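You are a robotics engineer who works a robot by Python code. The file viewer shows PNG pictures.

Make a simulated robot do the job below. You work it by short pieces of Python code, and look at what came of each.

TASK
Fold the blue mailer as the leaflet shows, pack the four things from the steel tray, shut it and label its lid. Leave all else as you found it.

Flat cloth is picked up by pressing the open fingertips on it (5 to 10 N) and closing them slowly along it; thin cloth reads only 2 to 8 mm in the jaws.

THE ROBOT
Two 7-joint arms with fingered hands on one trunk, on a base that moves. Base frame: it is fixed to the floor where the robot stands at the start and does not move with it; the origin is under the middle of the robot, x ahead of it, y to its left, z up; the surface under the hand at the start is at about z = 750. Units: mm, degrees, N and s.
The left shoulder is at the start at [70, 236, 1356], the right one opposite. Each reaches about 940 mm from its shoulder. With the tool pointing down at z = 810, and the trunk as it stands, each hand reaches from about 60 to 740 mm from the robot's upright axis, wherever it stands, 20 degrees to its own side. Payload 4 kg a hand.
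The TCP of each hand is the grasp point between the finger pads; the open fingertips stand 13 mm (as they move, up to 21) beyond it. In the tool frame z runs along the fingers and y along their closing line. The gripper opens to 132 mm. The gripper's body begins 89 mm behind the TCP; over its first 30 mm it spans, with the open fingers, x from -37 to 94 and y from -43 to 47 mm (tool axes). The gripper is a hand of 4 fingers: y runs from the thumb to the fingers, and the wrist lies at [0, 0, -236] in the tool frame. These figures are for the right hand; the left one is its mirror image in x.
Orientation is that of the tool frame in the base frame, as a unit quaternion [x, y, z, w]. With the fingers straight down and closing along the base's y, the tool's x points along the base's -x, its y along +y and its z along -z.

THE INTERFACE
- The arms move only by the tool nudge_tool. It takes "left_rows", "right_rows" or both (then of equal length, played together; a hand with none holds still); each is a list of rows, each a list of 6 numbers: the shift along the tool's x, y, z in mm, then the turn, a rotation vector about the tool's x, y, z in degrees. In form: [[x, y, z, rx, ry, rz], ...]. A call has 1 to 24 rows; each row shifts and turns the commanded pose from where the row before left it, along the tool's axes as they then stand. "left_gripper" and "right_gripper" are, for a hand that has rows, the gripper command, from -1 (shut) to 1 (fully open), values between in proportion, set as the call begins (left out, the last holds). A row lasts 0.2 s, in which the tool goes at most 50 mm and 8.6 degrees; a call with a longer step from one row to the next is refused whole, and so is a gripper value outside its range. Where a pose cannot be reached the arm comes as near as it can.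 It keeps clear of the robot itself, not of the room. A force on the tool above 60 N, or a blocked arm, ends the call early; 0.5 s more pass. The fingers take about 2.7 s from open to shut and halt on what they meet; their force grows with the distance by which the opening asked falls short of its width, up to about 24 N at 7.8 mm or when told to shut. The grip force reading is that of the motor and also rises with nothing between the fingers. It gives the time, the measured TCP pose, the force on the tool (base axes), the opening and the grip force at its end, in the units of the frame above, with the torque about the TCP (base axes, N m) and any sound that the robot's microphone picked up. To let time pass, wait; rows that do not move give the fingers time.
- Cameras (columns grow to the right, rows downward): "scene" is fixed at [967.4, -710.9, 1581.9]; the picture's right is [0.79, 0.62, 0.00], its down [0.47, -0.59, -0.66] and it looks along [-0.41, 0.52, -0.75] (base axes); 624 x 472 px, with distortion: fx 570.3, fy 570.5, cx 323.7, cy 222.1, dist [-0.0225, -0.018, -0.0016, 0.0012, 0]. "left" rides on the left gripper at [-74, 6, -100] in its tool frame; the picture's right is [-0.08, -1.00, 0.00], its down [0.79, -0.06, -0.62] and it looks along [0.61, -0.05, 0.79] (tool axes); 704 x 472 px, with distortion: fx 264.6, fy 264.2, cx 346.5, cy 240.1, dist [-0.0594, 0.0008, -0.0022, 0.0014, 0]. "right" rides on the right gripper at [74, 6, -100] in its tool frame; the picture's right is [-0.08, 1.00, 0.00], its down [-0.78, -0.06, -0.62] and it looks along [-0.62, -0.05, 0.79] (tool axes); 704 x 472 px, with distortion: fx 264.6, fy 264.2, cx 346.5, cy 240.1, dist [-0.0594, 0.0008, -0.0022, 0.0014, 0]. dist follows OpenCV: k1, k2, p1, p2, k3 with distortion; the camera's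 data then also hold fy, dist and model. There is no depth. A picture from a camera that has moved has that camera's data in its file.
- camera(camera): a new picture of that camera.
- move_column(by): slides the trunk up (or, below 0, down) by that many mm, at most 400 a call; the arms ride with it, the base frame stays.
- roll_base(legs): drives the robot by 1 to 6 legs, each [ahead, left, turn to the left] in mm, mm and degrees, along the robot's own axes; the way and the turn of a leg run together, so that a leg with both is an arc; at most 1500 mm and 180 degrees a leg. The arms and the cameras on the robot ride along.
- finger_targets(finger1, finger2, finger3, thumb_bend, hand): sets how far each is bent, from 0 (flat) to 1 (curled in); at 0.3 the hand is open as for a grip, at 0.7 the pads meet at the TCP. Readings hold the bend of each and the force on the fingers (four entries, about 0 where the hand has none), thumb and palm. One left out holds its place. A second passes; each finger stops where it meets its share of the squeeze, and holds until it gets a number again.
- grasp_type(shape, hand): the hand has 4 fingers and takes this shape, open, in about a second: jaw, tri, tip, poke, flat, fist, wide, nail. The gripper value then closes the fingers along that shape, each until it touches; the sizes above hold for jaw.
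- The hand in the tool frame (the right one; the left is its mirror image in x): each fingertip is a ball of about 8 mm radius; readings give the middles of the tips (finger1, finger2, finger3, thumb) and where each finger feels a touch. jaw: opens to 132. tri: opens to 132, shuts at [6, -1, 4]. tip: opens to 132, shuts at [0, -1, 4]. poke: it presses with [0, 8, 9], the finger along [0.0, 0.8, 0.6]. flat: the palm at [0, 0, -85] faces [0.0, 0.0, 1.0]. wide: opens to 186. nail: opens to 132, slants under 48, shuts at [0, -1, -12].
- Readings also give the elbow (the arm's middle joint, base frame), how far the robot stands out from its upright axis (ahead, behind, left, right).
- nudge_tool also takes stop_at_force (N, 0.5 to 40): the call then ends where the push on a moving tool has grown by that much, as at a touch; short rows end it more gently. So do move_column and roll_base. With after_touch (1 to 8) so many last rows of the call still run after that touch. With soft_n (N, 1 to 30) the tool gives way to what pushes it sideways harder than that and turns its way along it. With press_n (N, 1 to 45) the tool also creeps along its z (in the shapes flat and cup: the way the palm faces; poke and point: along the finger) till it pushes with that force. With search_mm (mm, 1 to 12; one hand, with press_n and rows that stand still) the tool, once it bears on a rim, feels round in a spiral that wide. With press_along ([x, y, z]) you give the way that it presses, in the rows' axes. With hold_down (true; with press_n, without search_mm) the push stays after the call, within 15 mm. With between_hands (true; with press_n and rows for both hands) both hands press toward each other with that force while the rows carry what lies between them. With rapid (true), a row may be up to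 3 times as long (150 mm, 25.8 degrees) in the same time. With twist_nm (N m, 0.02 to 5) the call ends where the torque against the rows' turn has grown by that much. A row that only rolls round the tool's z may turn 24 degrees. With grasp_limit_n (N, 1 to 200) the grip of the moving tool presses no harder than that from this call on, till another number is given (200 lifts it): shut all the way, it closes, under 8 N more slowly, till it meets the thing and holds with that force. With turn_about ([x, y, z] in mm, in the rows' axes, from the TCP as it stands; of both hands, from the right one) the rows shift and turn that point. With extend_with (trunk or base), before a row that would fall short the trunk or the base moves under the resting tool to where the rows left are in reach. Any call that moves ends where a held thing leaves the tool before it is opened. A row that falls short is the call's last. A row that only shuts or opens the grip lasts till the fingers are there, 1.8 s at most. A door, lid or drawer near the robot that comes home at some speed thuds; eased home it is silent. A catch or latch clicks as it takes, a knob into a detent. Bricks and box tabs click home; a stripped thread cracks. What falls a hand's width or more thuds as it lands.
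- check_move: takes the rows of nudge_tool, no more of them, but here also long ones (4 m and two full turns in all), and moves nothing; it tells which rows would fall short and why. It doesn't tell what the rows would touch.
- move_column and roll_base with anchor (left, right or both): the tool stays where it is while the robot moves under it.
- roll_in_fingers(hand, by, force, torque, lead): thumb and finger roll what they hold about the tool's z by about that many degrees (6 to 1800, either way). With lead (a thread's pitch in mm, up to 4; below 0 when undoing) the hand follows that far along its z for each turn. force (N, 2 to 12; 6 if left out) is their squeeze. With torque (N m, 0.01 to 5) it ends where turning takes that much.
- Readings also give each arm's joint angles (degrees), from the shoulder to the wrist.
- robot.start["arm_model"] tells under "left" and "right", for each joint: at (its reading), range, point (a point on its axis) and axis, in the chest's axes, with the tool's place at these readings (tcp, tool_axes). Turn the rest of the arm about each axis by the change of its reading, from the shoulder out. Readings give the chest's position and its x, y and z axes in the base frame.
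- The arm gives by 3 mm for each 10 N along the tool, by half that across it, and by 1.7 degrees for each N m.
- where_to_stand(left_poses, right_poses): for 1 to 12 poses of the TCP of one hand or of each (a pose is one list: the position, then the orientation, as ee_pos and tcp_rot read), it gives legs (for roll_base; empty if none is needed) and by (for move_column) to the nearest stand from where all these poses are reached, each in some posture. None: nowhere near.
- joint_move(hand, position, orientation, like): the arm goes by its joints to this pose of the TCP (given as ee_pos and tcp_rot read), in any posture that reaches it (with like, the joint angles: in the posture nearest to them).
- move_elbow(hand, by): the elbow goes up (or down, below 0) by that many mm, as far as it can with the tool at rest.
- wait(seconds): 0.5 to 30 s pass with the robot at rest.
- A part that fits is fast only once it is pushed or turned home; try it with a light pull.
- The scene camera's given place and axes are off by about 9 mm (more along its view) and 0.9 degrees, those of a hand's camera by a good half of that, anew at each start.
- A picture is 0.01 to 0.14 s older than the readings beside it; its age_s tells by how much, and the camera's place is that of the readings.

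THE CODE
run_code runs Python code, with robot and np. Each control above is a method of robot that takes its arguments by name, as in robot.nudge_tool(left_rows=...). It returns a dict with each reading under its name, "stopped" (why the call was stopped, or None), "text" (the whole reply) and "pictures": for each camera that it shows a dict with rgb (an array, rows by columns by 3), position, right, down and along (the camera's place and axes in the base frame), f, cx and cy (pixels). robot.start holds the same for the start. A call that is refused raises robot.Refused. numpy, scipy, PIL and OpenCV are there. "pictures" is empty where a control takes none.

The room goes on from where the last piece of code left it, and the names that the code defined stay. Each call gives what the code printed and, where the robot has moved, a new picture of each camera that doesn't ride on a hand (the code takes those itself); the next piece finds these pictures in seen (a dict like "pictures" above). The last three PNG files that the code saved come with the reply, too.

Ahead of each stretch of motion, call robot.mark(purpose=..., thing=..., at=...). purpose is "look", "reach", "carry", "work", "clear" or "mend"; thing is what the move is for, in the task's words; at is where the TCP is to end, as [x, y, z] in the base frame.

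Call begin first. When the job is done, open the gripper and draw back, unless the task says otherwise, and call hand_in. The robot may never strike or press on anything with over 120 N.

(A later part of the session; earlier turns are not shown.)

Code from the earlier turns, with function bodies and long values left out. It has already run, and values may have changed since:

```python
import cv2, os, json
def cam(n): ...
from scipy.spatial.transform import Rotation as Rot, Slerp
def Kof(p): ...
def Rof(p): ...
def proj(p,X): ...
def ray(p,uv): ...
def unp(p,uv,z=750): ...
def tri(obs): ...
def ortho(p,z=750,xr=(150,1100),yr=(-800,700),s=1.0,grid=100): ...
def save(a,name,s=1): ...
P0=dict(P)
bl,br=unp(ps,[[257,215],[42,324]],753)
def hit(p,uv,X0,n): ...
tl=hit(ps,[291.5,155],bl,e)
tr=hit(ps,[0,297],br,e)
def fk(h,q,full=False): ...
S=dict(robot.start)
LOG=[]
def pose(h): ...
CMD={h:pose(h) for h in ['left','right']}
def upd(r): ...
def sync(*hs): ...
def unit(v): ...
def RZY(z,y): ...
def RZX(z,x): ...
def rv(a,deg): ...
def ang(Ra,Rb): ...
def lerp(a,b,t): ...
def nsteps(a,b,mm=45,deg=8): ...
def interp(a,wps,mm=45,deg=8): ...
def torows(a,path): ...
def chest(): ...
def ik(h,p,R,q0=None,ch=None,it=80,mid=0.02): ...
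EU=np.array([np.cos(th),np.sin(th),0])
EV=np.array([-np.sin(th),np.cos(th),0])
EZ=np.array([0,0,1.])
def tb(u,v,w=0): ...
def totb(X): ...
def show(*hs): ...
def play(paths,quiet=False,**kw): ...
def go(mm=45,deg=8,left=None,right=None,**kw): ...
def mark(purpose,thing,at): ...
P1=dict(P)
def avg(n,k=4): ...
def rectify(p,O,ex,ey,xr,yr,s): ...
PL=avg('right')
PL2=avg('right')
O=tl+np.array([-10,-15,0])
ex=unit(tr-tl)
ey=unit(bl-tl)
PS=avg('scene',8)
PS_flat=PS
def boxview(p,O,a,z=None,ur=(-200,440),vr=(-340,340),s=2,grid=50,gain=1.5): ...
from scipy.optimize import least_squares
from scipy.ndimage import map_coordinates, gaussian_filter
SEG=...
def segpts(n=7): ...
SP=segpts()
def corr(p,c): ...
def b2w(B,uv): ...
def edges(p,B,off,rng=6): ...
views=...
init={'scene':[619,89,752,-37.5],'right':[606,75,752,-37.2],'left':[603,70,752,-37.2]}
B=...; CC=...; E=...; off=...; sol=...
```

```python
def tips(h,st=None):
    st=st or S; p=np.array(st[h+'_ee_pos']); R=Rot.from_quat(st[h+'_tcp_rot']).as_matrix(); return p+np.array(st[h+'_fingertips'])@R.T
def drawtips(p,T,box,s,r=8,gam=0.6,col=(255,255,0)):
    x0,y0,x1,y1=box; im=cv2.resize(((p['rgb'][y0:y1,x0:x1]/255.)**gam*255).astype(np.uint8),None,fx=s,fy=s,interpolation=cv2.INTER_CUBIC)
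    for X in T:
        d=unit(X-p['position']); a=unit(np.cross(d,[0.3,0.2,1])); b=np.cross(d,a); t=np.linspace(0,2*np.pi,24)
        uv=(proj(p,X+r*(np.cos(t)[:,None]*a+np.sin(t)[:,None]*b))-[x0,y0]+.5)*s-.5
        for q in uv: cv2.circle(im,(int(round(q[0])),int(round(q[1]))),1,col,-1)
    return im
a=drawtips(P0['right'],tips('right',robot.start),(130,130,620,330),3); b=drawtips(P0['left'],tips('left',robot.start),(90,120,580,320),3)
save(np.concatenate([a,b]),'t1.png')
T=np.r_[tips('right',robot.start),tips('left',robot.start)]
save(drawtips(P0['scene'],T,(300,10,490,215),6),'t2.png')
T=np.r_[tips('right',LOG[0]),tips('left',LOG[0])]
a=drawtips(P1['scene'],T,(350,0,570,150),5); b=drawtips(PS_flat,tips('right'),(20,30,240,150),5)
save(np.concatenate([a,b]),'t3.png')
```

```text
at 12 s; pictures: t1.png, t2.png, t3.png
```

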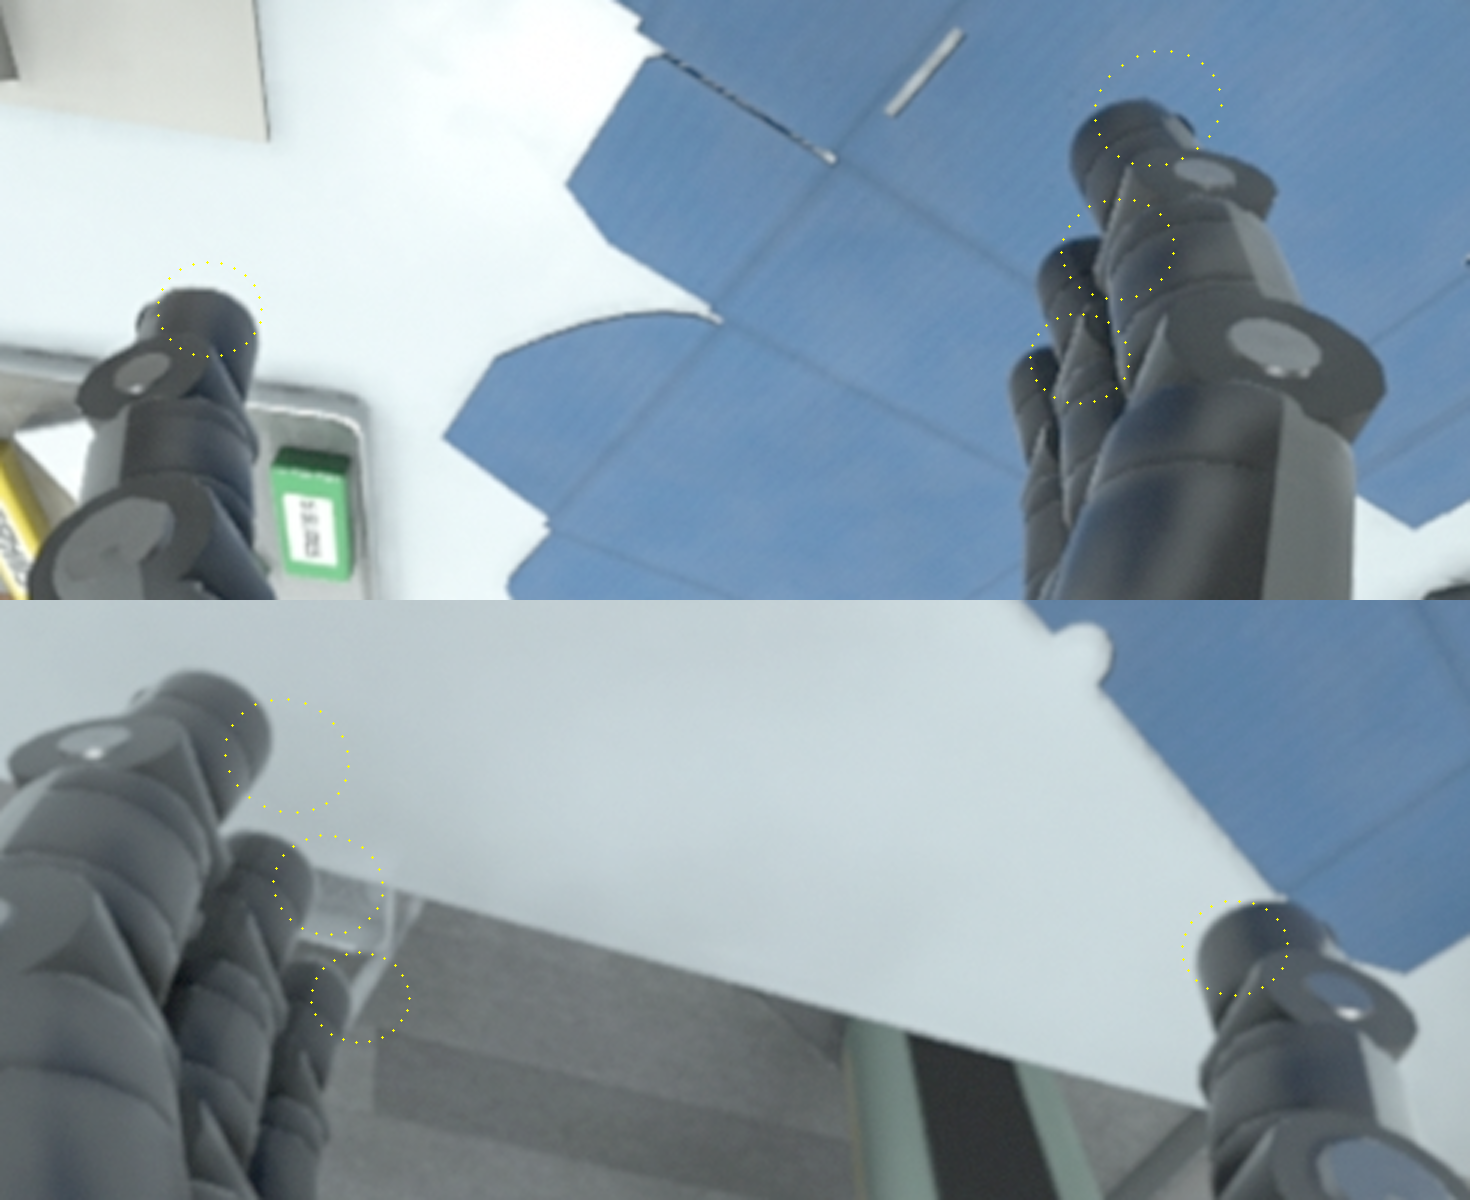

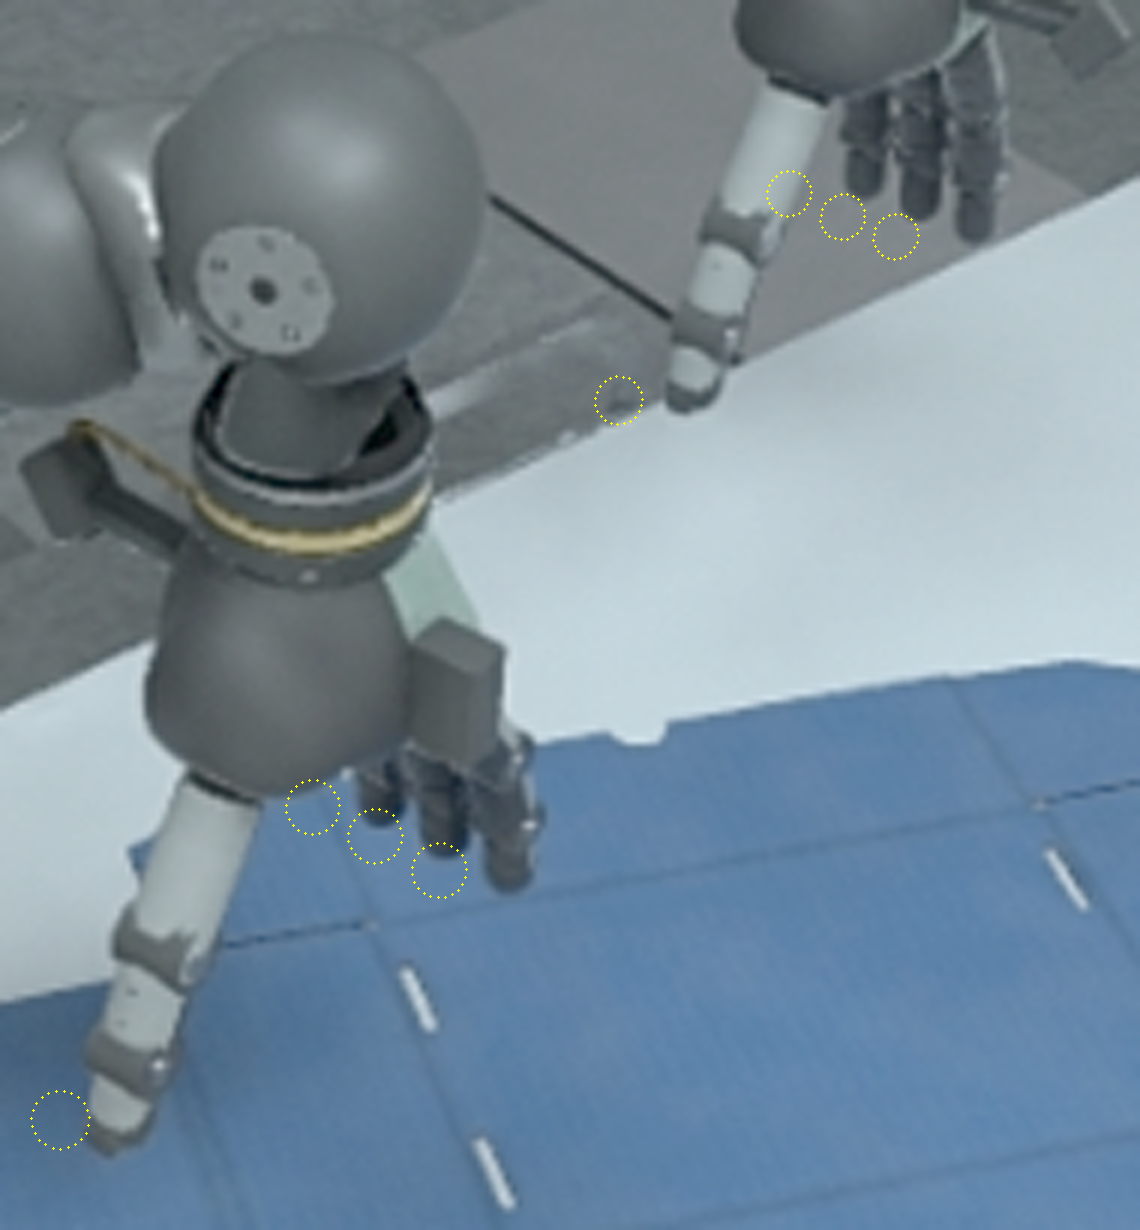

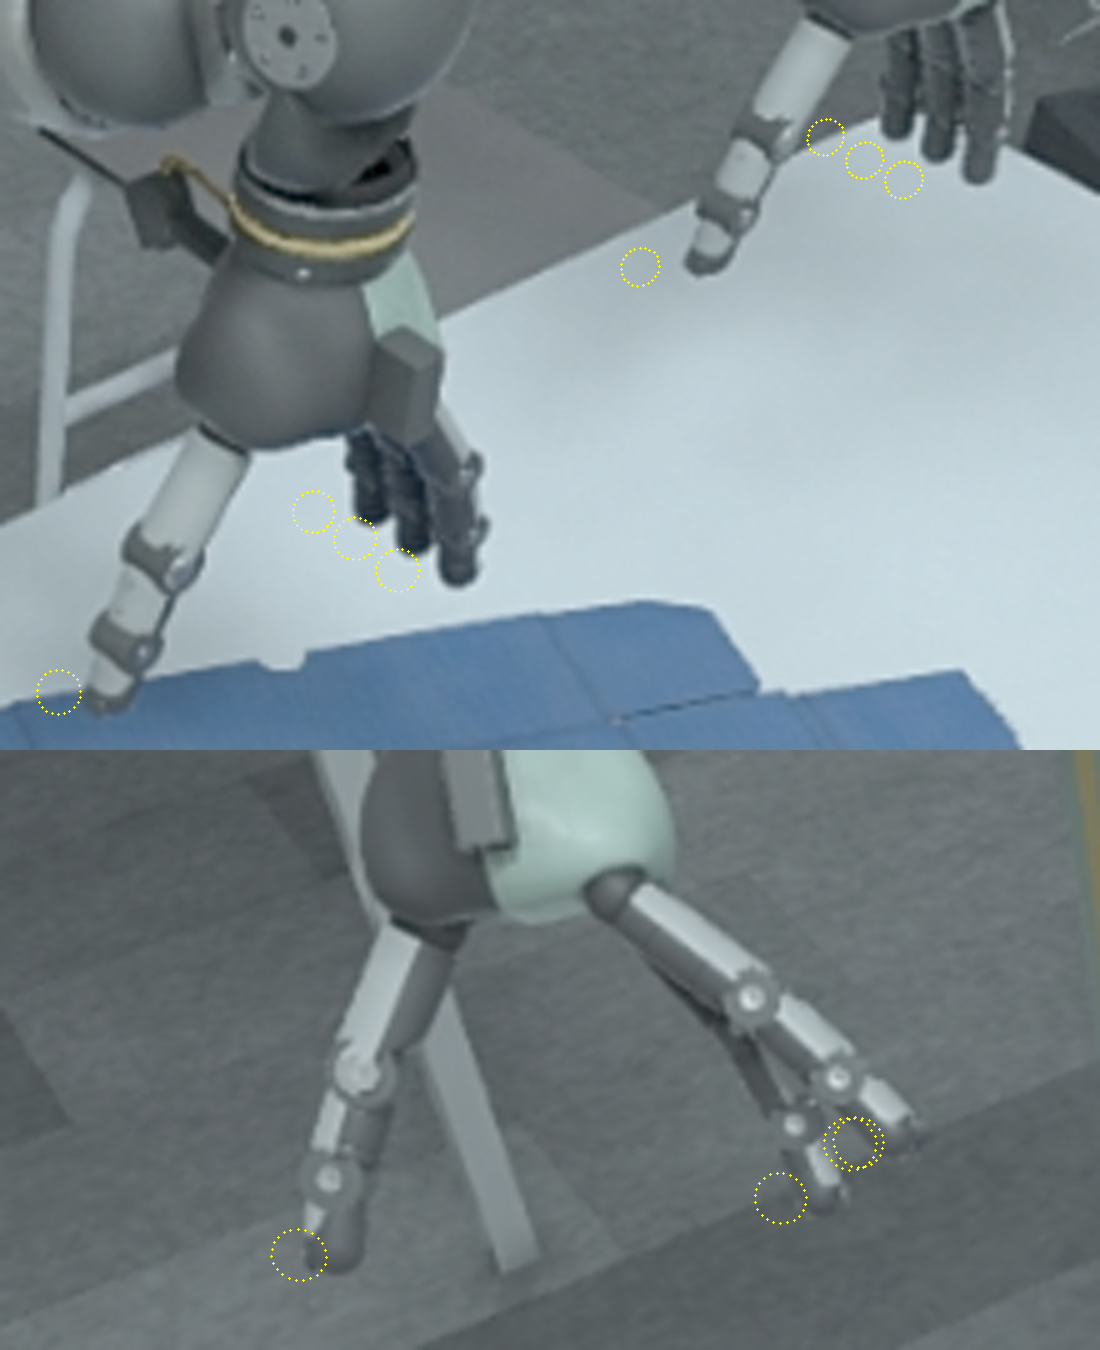

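```python
def unc(q,o,s): return (np.array(q,float)+.5)/s-.5+np.array(o)
nom={'right':np.array([[23,74,5],[0,74,5],[-23,74,5],[0,-76,4.]]),'left':np.array([[-23,74,5],[0,74,5],[23,74,5],[0,-76,4.]])}
def tipsn(h,st):
    p=np.array(st[h+'_ee_pos']); R=Rot.from_quat(st[h+'_tcp_rot']).as_matrix(); return p+nom[h]@R.T
OBS=[('right',P0['right'],tipsn('right',robot.start),unc([(1133,158),(1091,289),(1056,393),(205,336)],(130,130),3),2.),
 ('left',P0['left'],tipsn('left',robot.start),unc([(207,131),(259,284),(301,408),(1252,352)],(90,120),3),2.),
 ('scene',P0['scene'],tipsn('right',robot.start),unc([(382,802),(444,833),(508,867),(118,1127)],(300,10),6),.8),
 ('scene',P0['scene'],tipsn('left',robot.start),unc([(975,221),(919,200),(864,178),(692,390)],(300,10),6),.8),
 ('scene',P1['scene'],tipsn('right',LOG[0]),unc([(371,506),(412,536),(457,567),(107,694)],(350,0),5),.8),
 ('scene',P1['scene'],tipsn('left',LOG[0]),unc([(977,167),(937,145),(898,121),(706,257)],(350,0),5),.8),
 ('scene',PS_flat,tips('right')[[1,3]],unc([(822,440),(334,497)],(20,30),5),.8)]
ZPRI=(751.5,4)
def bundle():
    global B,CC,off,E
    nv=len(views); ns=len(SEG)
    for it in range(3):
        E=[edges(corr(p,CC[n]),B,off,rng=5) for n,p in views]
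        def f(x):
            Bx=x[:4]; cc={'scene':x[4:10],'right':x[10:16],'left':x[16:22]}; o=x[22:22+ns]; bias=x[22+ns:25+ns]; pv=x[25+ns:].reshape(nv,6)
            r=[]
            for i,((n,p),e) in enumerate(zip(views,E)):
                k=e[:,0].astype(int); q=SP[k,1:3]+SP[k,3:5]*o[SP[k,0].astype(int)][:,None]
                r.append((((proj(corr(p,cc[n]+pv[i]*(n!='scene')),b2w(Bx,q))-e[:,1:3])*e[:,3:5]).sum(1)+bias[['scene','right','left'].index(n)])/0.7)
            for n,p,X,uv,sg in OBS: r.append((proj(corr(p,cc[n]),X)-uv).ravel()/sg)
            r+= [cc['scene']/np.array([7,7,12,.7,.7,.7]),cc['right']/np.array([4,4,6,.45,.45,.45]),cc['left']/np.array([4,4,6,.45,.45,.45]),o/5,[(Bx[2]-ZPRI[0])/ZPRI[1]],bias/0.3,(pv/np.array([.6,.6,.6,.12,.12,.12])).ravel()]
            return np.concatenate(r)
        sol=least_squares(f,np.r_[B,CC['scene'],CC['right'],CC['left'],off,0,0,0,np.zeros(6*nv)],loss='soft_l1')
        x=sol.x; B=x[:4]; CC={'scene':x[4:10],'right':x[10:16],'left':x[16:22]}; off=x[22:22+ns]
    print([len(e) for e in E],np.std(sol.fun),B,x[22+ns:25+ns])
    with np.printoptions(precision=2): print(CC,off, np.sqrt(np.diag(np.linalg.inv(sol.jac.T@sol.jac)))[:22]); print(x[25+ns:].reshape(nv,6))
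    for n,p,X,uv,sg in OBS: print(n,(proj(corr(p,CC[n]),X)-uv).ravel())
bundle(); print(totb(B[:3]))
```

```text
[191, 98, 125, 45, 29, 46] 0.43259310302247156 [600.5  74.6 751.8 -36.8] [ 0.2  0.2 -0. ]
{'scene': array([-3.42, -4.29, 16.19,  0.18,  0.83,  0.33]), 'right': array([ 2.5 , -5.71, -2.17,  0.28, -0.05,  0.17]), 'left': array([ 3.73, -0.4 , 12.24, -0.26,  0.16,  0.45])} [-3.35 -3.82 -4.96 -3.72 -2.77 -5.56 -0.2  -3.33 -2.59 -2.14 -3.34 -5.14 -1.91 -5.48] [1.87 1.47 0.69 0.09 1.96 1.66 2.   0.09 0.1  0.07 0.59 0.67 0.75 0.12 0.11 0.1  0.89 0.94 0.97 0.31 0.16 0.15]
[[ 0.    0.   -0.   -0.    0.    0.  ]
 [ 0.12  0.12 -0.09 -0.01 -0.03  0.05]
 [ 0.01  0.26  0.6   0.2  -0.01 -0.02]
 [ 0.45  0.19 -0.25 -0.02 -0.02 -0.08]
 [-0.22  0.08 -0.01  0.02  0.01 -0.  ]
 [-0.28 -0.4  -0.03 -0.06  0.07  0.04]]
right [-0.7 -1.8 -0.3 -2.2  0.1 -2.1 -3.   1.1]
left [ 0.4  1.1  0.4  0.1  0.7 -1.8  1.9  1.7]
scene [-0.4  0.1 -0.2  0.4 -0.2  0.2  0.2 -0.8]
scene [-0.   0.4  0.   0.2  0.1  0.3  0.2 -0.4]
scene [ 0.9 -0.2  1.  -0.3  0.6 -0.4  1.2 -1.1]
scene [ 0.2  0.3  0.   0.3 -0.2  0.8  0.7 -0.4]
scene [ 0.4  0.1  0.7 -0.1]
[299.5 160.4   1.8]
at 12 s; pictures: none, as the robot has not moved
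```

```python
def camc(n,k=1):
    p=avg(n,k) if k>1 else cam(n); return corr(p,CC[n])
BX=[np.array([B[0],B[1],750.3]),B[3]]
def RB(): return rv(EZ,BX[1])
def bx(u,v,w=0): return BX[0]+RB()@np.array([u,v,w],float)
def tobx(X): return (np.array(X)-BX[0])@RB()
def bd(u,v,w): return RB()@np.array([u,v,w],float)
def spline(a,wps,mm=45,deg=8,n=None,ease=True):
    from scipy.interpolate import CubicSpline, PchipInterpolator
    W=[a]+[(np.array(w[0],float),w[1]) for w in wps]
    d=np.array([0]+[max(np.linalg.norm(W[i+1][0]-W[i][0])/mm,ang(W[i][1],W[i+1][1])/deg,1e-3) for i in range(len(W)-1)]).cumsum()
    cs=PchipInterpolator(d,np.array([w[0] for w in W])); sl=Slerp(d,Rot.from_matrix(np.array([w[1] for w in W])))
    m=n or int(np.ceil(d[-1]))
    while True:
        t=np.linspace(0,1,m+1)
        t=np.clip(t*d[-1],0,d[-1]); out=[(cs(x),sl(x).as_matrix()) for x in t]
        if all(np.linalg.norm(out[i+1][0]-out[i][0])<=min(49,mm*1.15) and ang(out[i][1],out[i+1][1])<=8.5 for i in range(m)): return out[1:]
        m+=1
def both(mm=45,deg=8,**w):
    n=max(len(spline(CMD[h],v,mm,deg)) for h,v in w.items())
    return {h:spline(CMD[h],v,mm,deg,n=n) for h,v in w.items()}
def check(paths,verbose=True):
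    n=max(len(v) for v in paths.values()); args={}
    for h,v in paths.items():
        v=list(v)+[v[-1]]*(n-len(v)); idx=np.unique(np.linspace(0,n-1,min(n,24)).round().astype(int))
        args[h+'_rows']=torows(CMD[h],[v[i] for i in idx])
    t=robot.check_move(**args)['text']
    if verbose: print(n,'rows:',t)
    return t
def ikpath(h,path,q=None,ch=None):
    q=q if q is not None else S[h+'_joint angles']; out=[]
    for b in path:
        q,ep,er,pts=ik(h,b[0],b[1],q,ch); out.append((q,ep,er,pts))
    return out
sync()
Rr=RZY(-EZ,bd(0,1,0)); Rl=RZY(-EZ,-EV)
paths=both(right=[(bx(-60,-60,130),Rr),(bx(10,0,30),Rr)],left=[(tb(170,500,130),RZY(-EZ,EU)),(tb(130,510,90),Rl)])
check(paths)
Rr2=RZY(-EZ,EV)
check({'right':paths['right']+interp(paths['right'][-1],[(bx(10,0,14),Rr),(tb(130,235,14),Rr2)])})
for h in paths: print(h,ikpath(h,paths[h])[-1][:3])
```

```text
23 rows: every row is in reach
left fingertips at the last pose, as now bent (base frame): [[488.0, 391.0, 837.0], [510.0, 385.0, 837.0], [532.0, 379.0, 837.0], [550.0, 530.0, 838.0]]
right fingertips at the last pose, as now bent (base frame): [[645.0, 163.0, 790.0], [647.0, 128.0, 775.0], [681.0, 135.0, 790.0], [558.0, 8.0, 775.0]]
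29 rows: every row is in reach
right fingertips at the last pose, as now bent (base frame): [[456.0, 295.0, 774.0], [472.0, 263.0, 759.0], [501.0, 282.0, 774.0], [432.0, 119.0, 759.0]]
right (array([ 28.2,  -6.9, -13.6,  57.9,  -8.8, -86.8, -43.5]), np.float64(0.03746102753185182), np.float64(0.0017904288053442966))
left (array([   2.6,  -14.6,   27.3,  107.5,  -47.8, -109.2,  -72.5]), np.float64(0.1741828268928644), np.float64(0.004424385703562325))
at 12 s; pictures: scene
```

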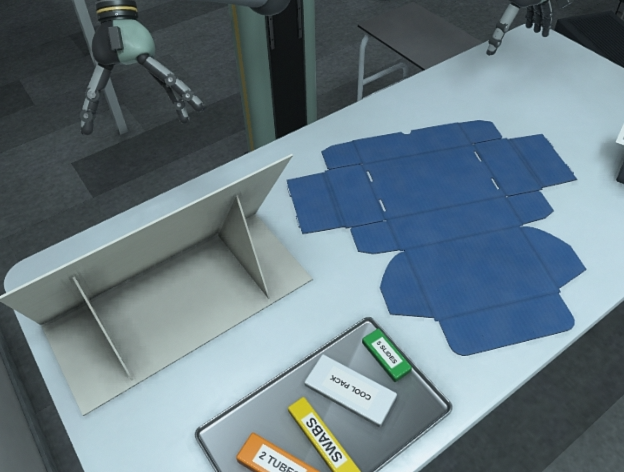

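```python
mark('reach','blue mailer',bx(10,0,14))
r=play(paths); show()
sync()
r=go(right=[(bx(10,0,8),Rr)],mm=4,stop_at_force=3); show('right')
print(tobx(tips('right')), S['right_fingertips'])
print(r['text'])
```

```text
>> ["left joints allow a turn about the tool's z of: [0.0, -300.0]", "right joints allow a turn about the tool's z of: [80.0, -260.0]", 'stops so far: 1']
left tb [129.9 509.4  90.7] dcmd [-0.1 -0.6  0.7] 0.3 F [-1.5 -0.5 -0.5] w 131.8 ff [0.1, 0.1, 0.0, 0.0, 0.1, 0.1] q [  -1.  -10.   20.  110.  -33. -108.  -80.]
right tb [301.7 157.5  29.3] dcmd [-7.2  0.7 -1. ] 0.3 F [ 0.  -0.5 -0.9] w 131.7 ff [0.0, 0.0, 0.0, 0.0, 0.0, 0.0] q [ 25.  -7. -14.  62.  -2. -88. -50.]
stopped None t 17.4
>> ["right joints allow a turn about the tool's z of: [60.0, -260.0]", 'stops so far: 1', "stopped in row 6 (right hand): the force on the tool changed by as much as was asked; the commanded pose now lies on the row's line, as far along as the tool got"]
right tb [308.8 157.3  15.1] dcmd [0. 0. 0.] 0.0 F [ 0.1 -0.4  1.1] w 131.7 ff [0.1, 0.5, 0.1, 0.1, 0.5, 0.0] q [ 27.  -7. -14.  57.  -2. -85. -50.]
stopped stopped in row 6 (right hand): the force on the tool changed by as much as was asked; the commanded pose now lies on the row's line, as far along as the tool got t 19.2
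[[-14.  102.7  27.2]
 [  9.4  74.7  10.4]
 [ 32.  102.3  26.8]
 [ 10.8 -75.1  12.4]] [[23.5, 102.3, -12.2], [0.2, 74.2, 4.5], [-22.5, 101.8, -11.8], [-0.8, -75.6, 2.3]]
clock: 19.2
left_ee_pos: [530.2, 456.3, 840.8]
left_tcp_rot: [0.991, -0.134, -0.001, -0.002]
left_contact_force: [-0.1, 0.2, -0.3]
left_wrist_torque: [0.01, -0.02, -0.01]
left_grip_width: 131.8
left_grasp_force: 0.0
left_shape: jaw
left_bend: [0.3, 0.3, 0.3, 0.3]
left_finger forces: [0.0, 0.0, 0.1, 0.0, 0.1, 0.0]
left_fingertips: [[-22.7, 73.8, 5.2], [-0.3, 73.8, 5.8], [22.9, 73.9, 5.0], [0.3, -76.6, 4.7]]
left_joint angles: [-1.2, -10.4, 19.8, 110.1, -32.6, -107.9, -80.2]
left_elbow: [183.7, 449.7, 1010.6]
right_ee_pos: [608.6, 69.1, 765.1]
right_tcp_rot: [0.314, 0.949, 0.001, 0.0]
right_contact_force: [0.0, -0.4, 1.1]
right_wrist_torque: [-0.03, -0.01, -0.02]
right_grip_width: 131.7
right_grasp_force: 0.1
right_shape: nail
right_bend: [0.02, 0.3, 0.02, 0.3]
right_finger forces: [0.1, 0.5, 0.1, 0.1, 0.5, 0.0]
right_fingertips: [[23.5, 102.3, -12.2], [0.2, 74.2, 4.5], [-22.5, 101.8, -11.8], [-0.8, -75.6, 2.3]]
right_touch: [-, [-0.1, 73.4, 10.6], -, [-0.7, -75.8, 12.5]]
right_joint angles: [27.4, -7.3, -14.0, 57.0, -2.3, -85.2, -49.6]
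right_elbow: [252.8, 55.7, 1062.5]
right joints allow a turn about the tool's z of: [60.0, -260.0]
trunk travel left (down, up): [-835.0, 105.0]
robot x, y, heading: [48.8, 299.1, -14.5]
stands out: [670.0, 288.0, 361.0, 299.0]
chest position: [53.2, 296.5, 1355.3]
chest axes: [[0.9691, -0.2466, -0.0027], [0.2466, 0.9691, -0.0005], [0.0028, -0.0002, 1.0]]
stops so far: 1
stopped in row 6 (right hand): the force on the tool changed by as much as was asked; the commanded pose now lies on the row's line, as far along as the tool got
at 19 s; pictures: scene
```

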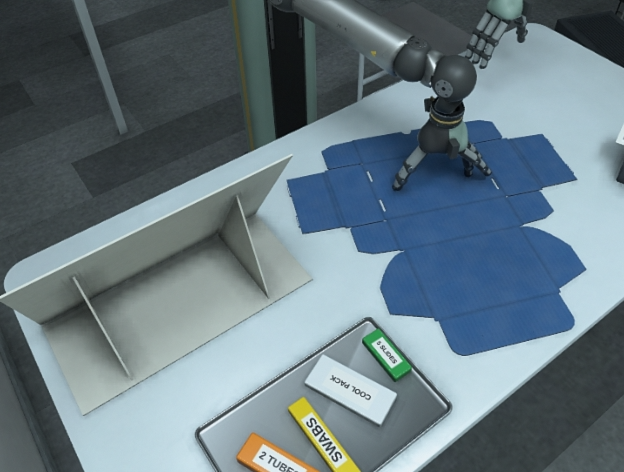

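```python
mark('carry','blue mailer',tb(130,235,14))
z=CMD['right'][0][2]; tgt=tb(130,235); tgt[2]=z
a=CMD['right']; path=[a,a,a]+[lerp(a,(tgt,Rr2),(1-np.cos(np.pi*t))/2) for t in np.linspace(0,1,15)[1:]]
r=play({'right':path},press_n=7); show('right'); print(S['right_fingertips'],S.get('right_touch'))
PS=camc('scene',2); PR=camc('right'); PLf=camc('left')
save(boxview(PS,tb(120,235,2),-15.5,gain=1.2),'b_s.png'); save(PLf['rgb'],'l.png',2)
```

```text
>> ["right joints allow a turn about the tool's z of: [160.0, -190.0]", 'stops so far: 1']
right tb [131.2 234.4  13.8] dcmd [ 1.2 -0.6 -1.3] 0.5 F [2.1 0.2 6.9] w 131.0 ff [0.0, 2.5, 0.0, 0.0, 4.2, 0.0] q [  4.  -3. -31.  88.  -8. -93. -49.]
stopped None t 22.9
[[23.5, 102.3, -12.2], [0.3, 72.6, 5.0], [-22.5, 101.8, -11.8], [-0.8, -75.6, 2.3]] [None, [0.1, 72.5, 11.4], None, [0.2, -76.7, 11.1]]
at 23 s; pictures: scene, b_s.png, l.png
```

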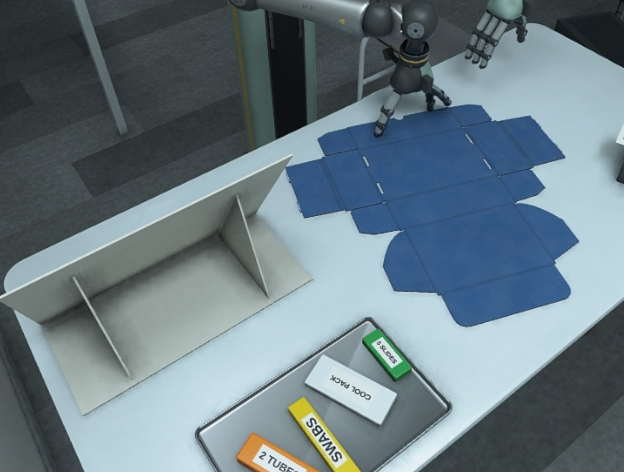

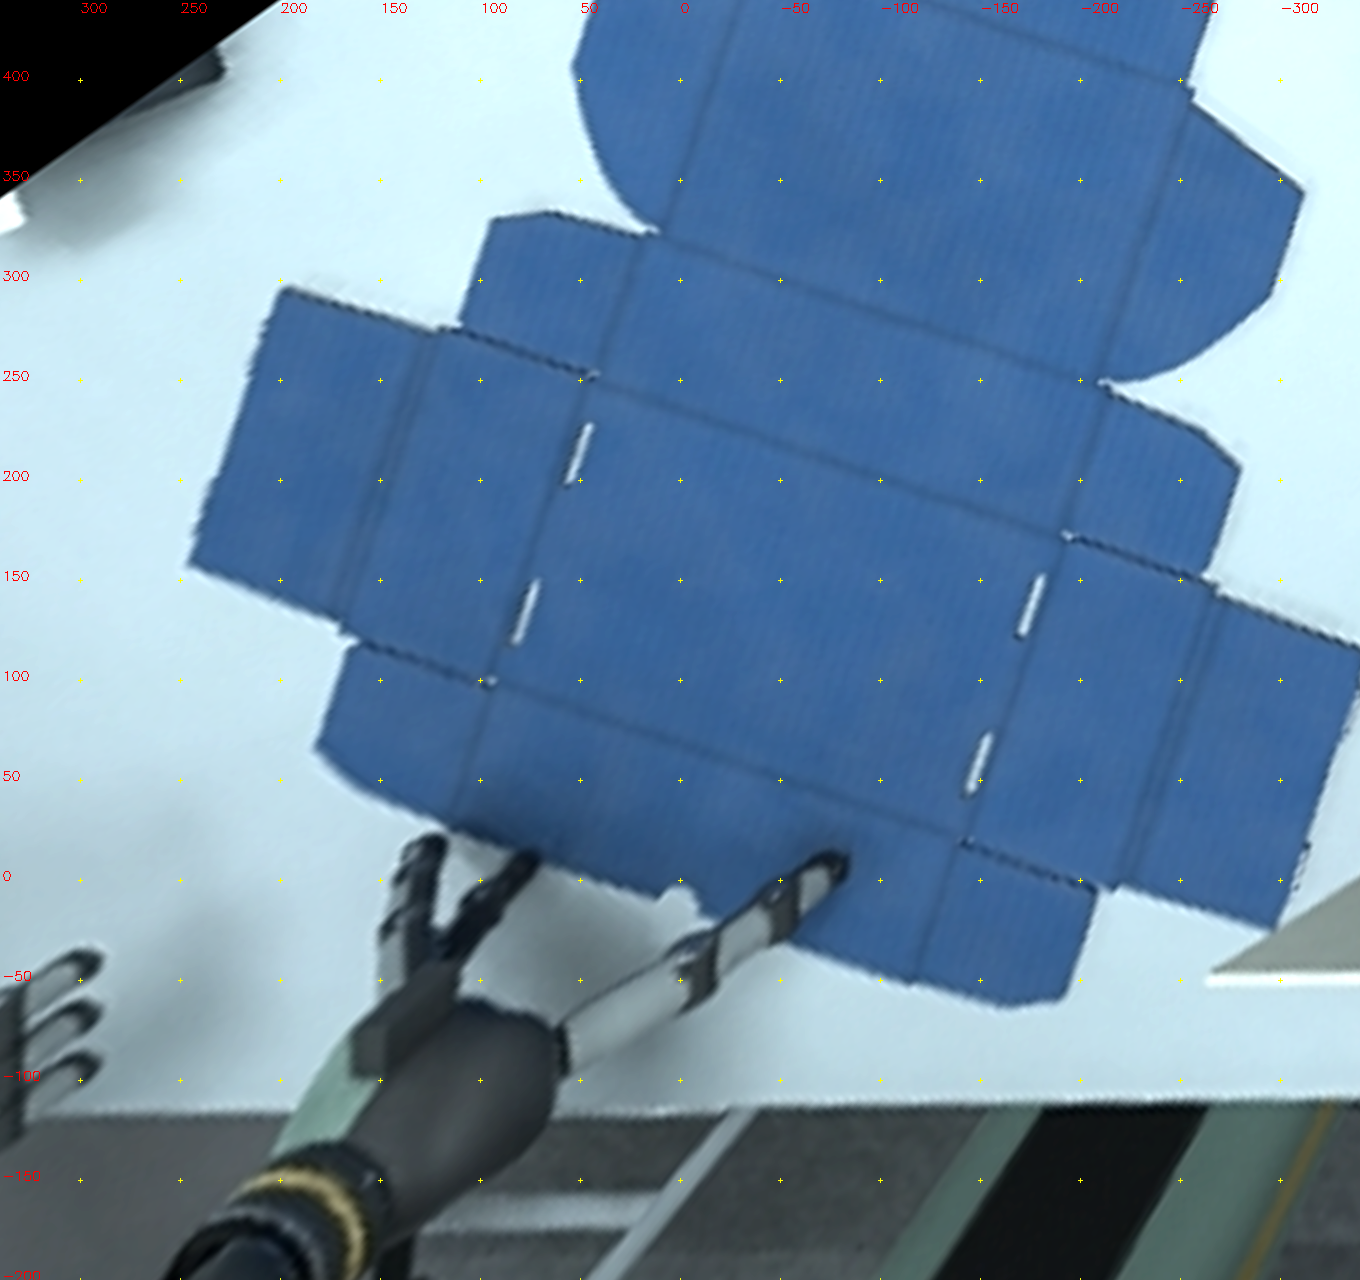

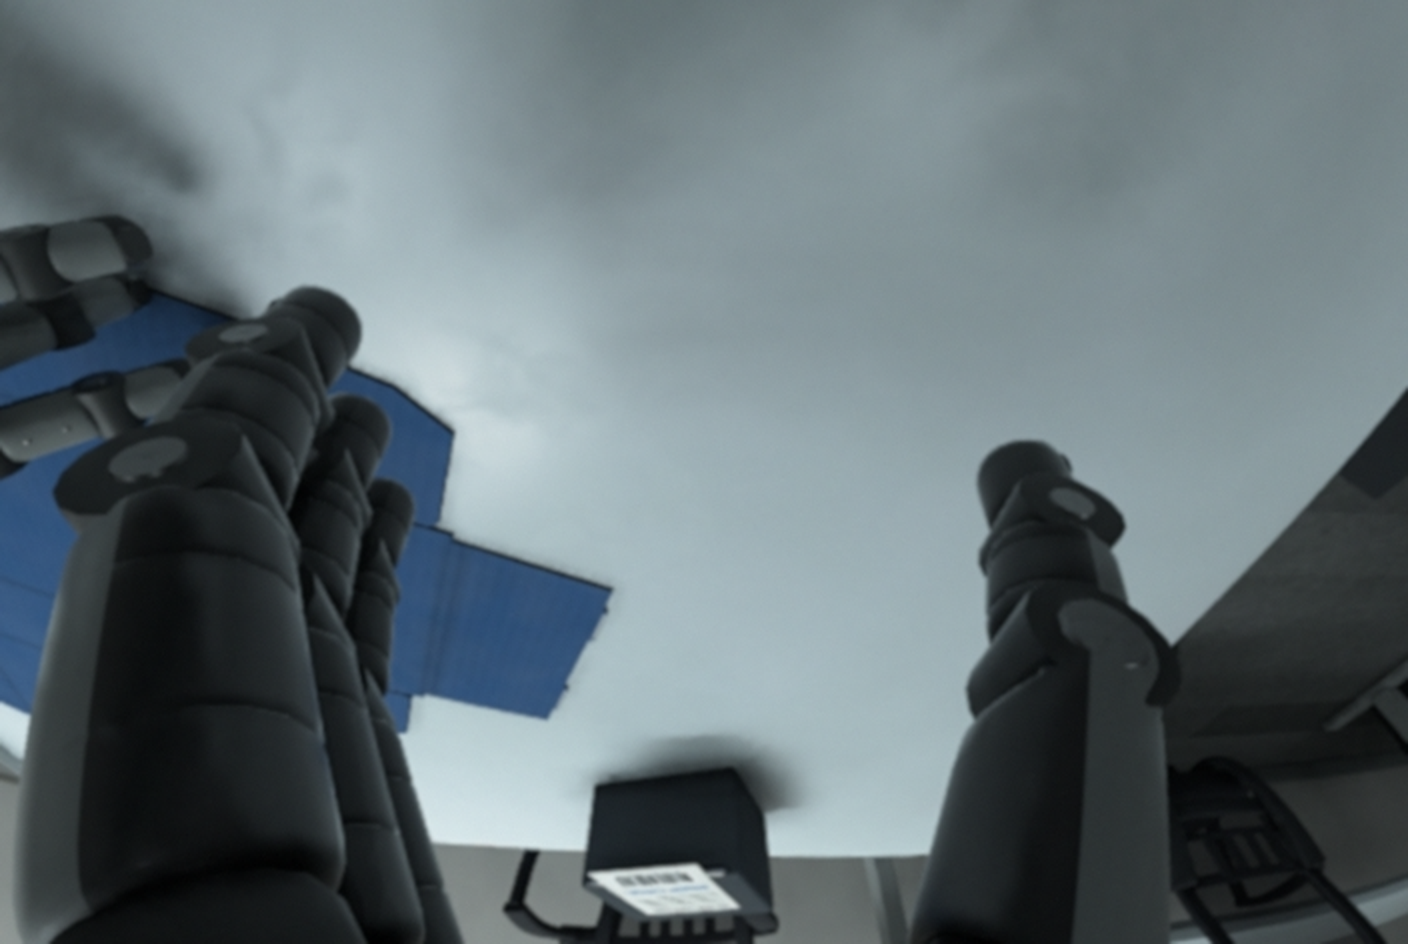

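```python
def fitblank(ps,B0,segs=None,rng=(8,5,4)):
    Bx=np.array(B0,float)
    for rg in rng:
        E=[edges(p,Bx,off,rng=rg) for p in ps]
        if segs is not None: E=[e[np.isin(SP[e[:,0].astype(int),0],segs)] if len(e) else e for e in E]
        def f(x):
            r=[]
            for p,e in zip(ps,E):
                if len(e)==0: continue
                k=e[:,0].astype(int); q=SP[k,1:3]+SP[k,3:5]*off[SP[k,0].astype(int)][:,None]
                r.append(((proj(p,b2w([x[0],x[1],Bx[2],x[2]],q))-e[:,1:3])*e[:,3:5]).sum(1)+0.2)
            return np.concatenate(r)
        s=least_squares(f,Bx[[0,1,3]],loss='soft_l1',f_scale=.5); Bx[[0,1,3]]=s.x
    print('fit',[len(e) for e in E],np.round(np.std(s.fun),2),Bx,totb(Bx[:3])); return Bx
b0=tb(252,189); Bn=fitblank([PS,PR],[b0[0],b0[1],752,-34]); BX[0]=np.array([Bn[0],Bn[1],750.5]); BX[1]=Bn[3]
fitblank([PS],Bn); fitblank([PR],Bn)
save(PR['rgb'],'r.png',2)
print(tobx(tips('right')))
```

```text
fit [181, 50] 0.44 [563.9 111.7 752.  -34. ] [254.4 186.4   2. ]
fit [182] 0.15 [564.2 111.6 752.  -34. ] [254.6 186.5   2. ]
fit [58] 0.38 [561. 113. 752. -34.] [251.2 186.9   2. ]
[[-186.1   96.2   25.7]
 [-154.9   75.2    8.4]
 [-142.3  110.1   25.1]
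 [-107.7  -65.3   10.9]]
at 23 s; pictures: r.png
```

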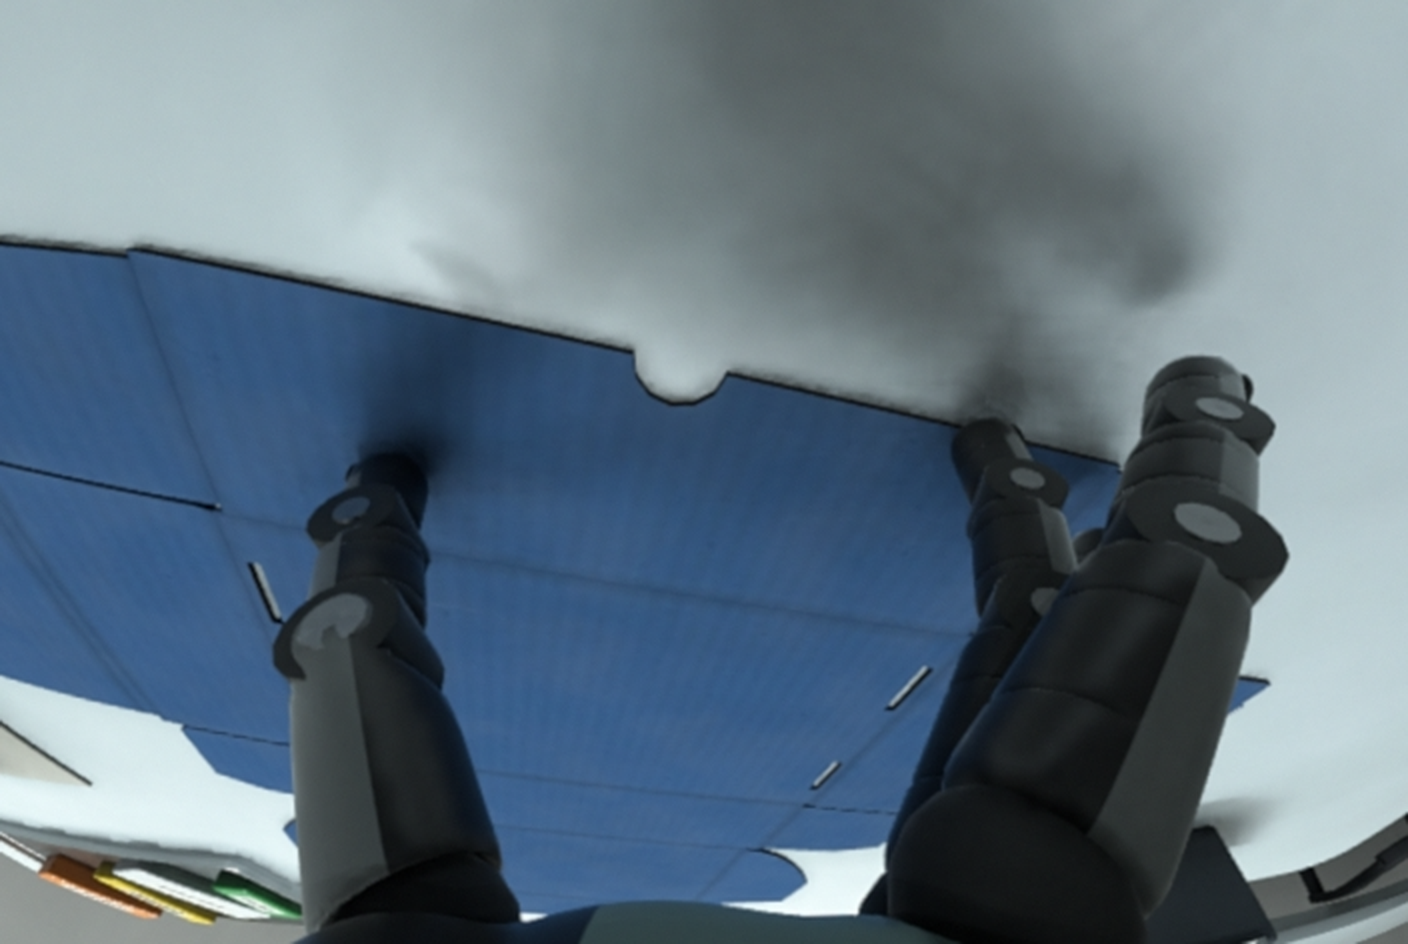

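```python
sync('right')
RrF=RZY(-EZ,bd(1,0,0)); RlH=RZY(-EZ,bd(0,-1,0))
a=CMD['right']
paths=both(right=[(a[0]+[0,0,22],a[1]),(bx(-165,-55,36),RrF)],left=[(bx(-20,230,75),RlH),(bx(15,140,26),RlH)])
check(paths)
mark('reach','blue mailer',bx(-165,-55,36))
r=play(paths,right_gripper=-0.42); show()
print(S['right_fingertips'],S['right_bend'])
PR=camc('right',2); save(np.clip((PR['rgb']/255.)**.6*255,0,255).astype(np.uint8),'r.png',2)
```

```text
15 rows: every row is in reach
left fingertips at the last pose, as now bent (base frame): [[594.0, 171.0, 773.0], [613.0, 158.0, 773.0], [632.0, 145.0, 773.0], [697.0, 282.0, 774.0]]
right fingertips at the last pose, as now bent (base frame): [[493.0, 121.0, 796.0], [456.0, 118.0, 779.0], [467.0, 83.0, 796.0], [332.0, 202.0, 781.0]]
>> ["left joints allow a turn about the tool's z of: [220.0, -110.0]", "right joints allow a turn about the tool's z of: [170.0, -250.0]", 'stops so far: 1']
left tb [312.4 313.8  27.6] dcmd [-0.7 -0.6  1.1] 0.2 F [-0.2  0.5 -0.3] w 131.8 ff [0.0, 0.0, 0.0, 0.1, 0.0, 0.0] q [ 31.  -6. -14.  54. -25. -85. -70.]
right tb [ 77.2 185.3  33.1] dcmd [-3.2 -1.5 -3.4] 0.3 F [-0.1  0.1  0.7] w 38.7 ff [0.0, 0.1, 0.0, 0.1, 0.0, 0.0] q [ -0.   8. -45. 102.  38. -98.  27.]
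stopped None t 27.1
[[23.4, 100.7, -11.1], [0.3, 26.6, -11.3], [-23.4, 101.0, -11.4], [-0.8, -29.2, -12.7]] [0.02, 0.63, 0.02, 0.45]
at 27 s; pictures: scene, r.png
```

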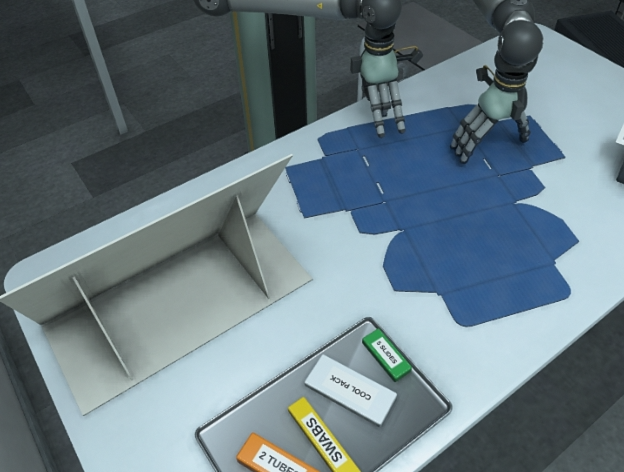

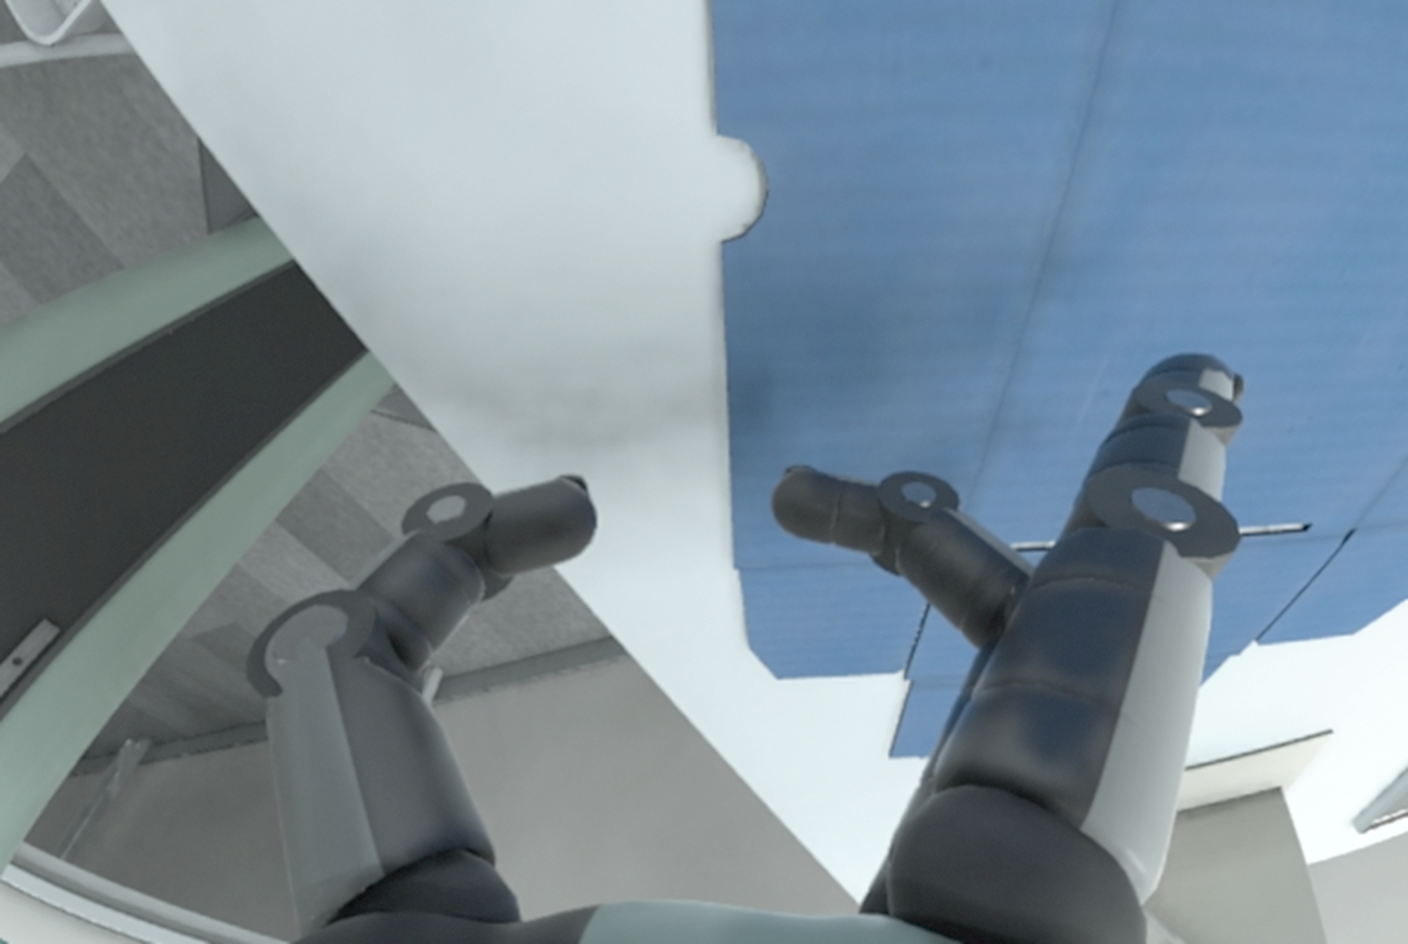

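```python
def toolview(h,p,x=0,yr=(-110,120),zr=(-90,25),s=6,gam=.55):
    P_,R_=pose(h); im=rectify(p,P_+R_[:,0]*x,R_[:,1],R_[:,2],yr,zr,s); im=np.ascontiguousarray(((im/255.)**gam*255).astype(np.uint8))
    for y in range(yr[0],yr[1],10):
        for z in range(zr[0],zr[1],10): cv2.drawMarker(im,(int((y-yr[0])*s),int((z-zr[0])*s)),(255,255,0),0,4,1)
        if y%20==0: cv2.putText(im,str(y),(int((y-yr[0])*s),12),0,.45,(255,0,0),1)
    for z in range(zr[0],zr[1],10): cv2.putText(im,str(z),(0,int((z-zr[0])*s)),0,.45,(255,0,0),1)
    for t in S[h+'_fingertips']: cv2.circle(im,(int((t[1]-yr[0])*s),int((t[2]-zr[0])*s)),8*s,(0,255,0),1)
    return im
PR=camc('right',6)
save(toolview('right',PR,0),'tv.png'); save(toolview('right',PR,9),'tv2.png')
save(np.clip((PR['rgb'][215:315,190:500]/255.)**.5*255,0,255).astype(np.uint8),'r.png',5)
```

```text
at 27 s; pictures: tv.png, tv2.png, r.png
```

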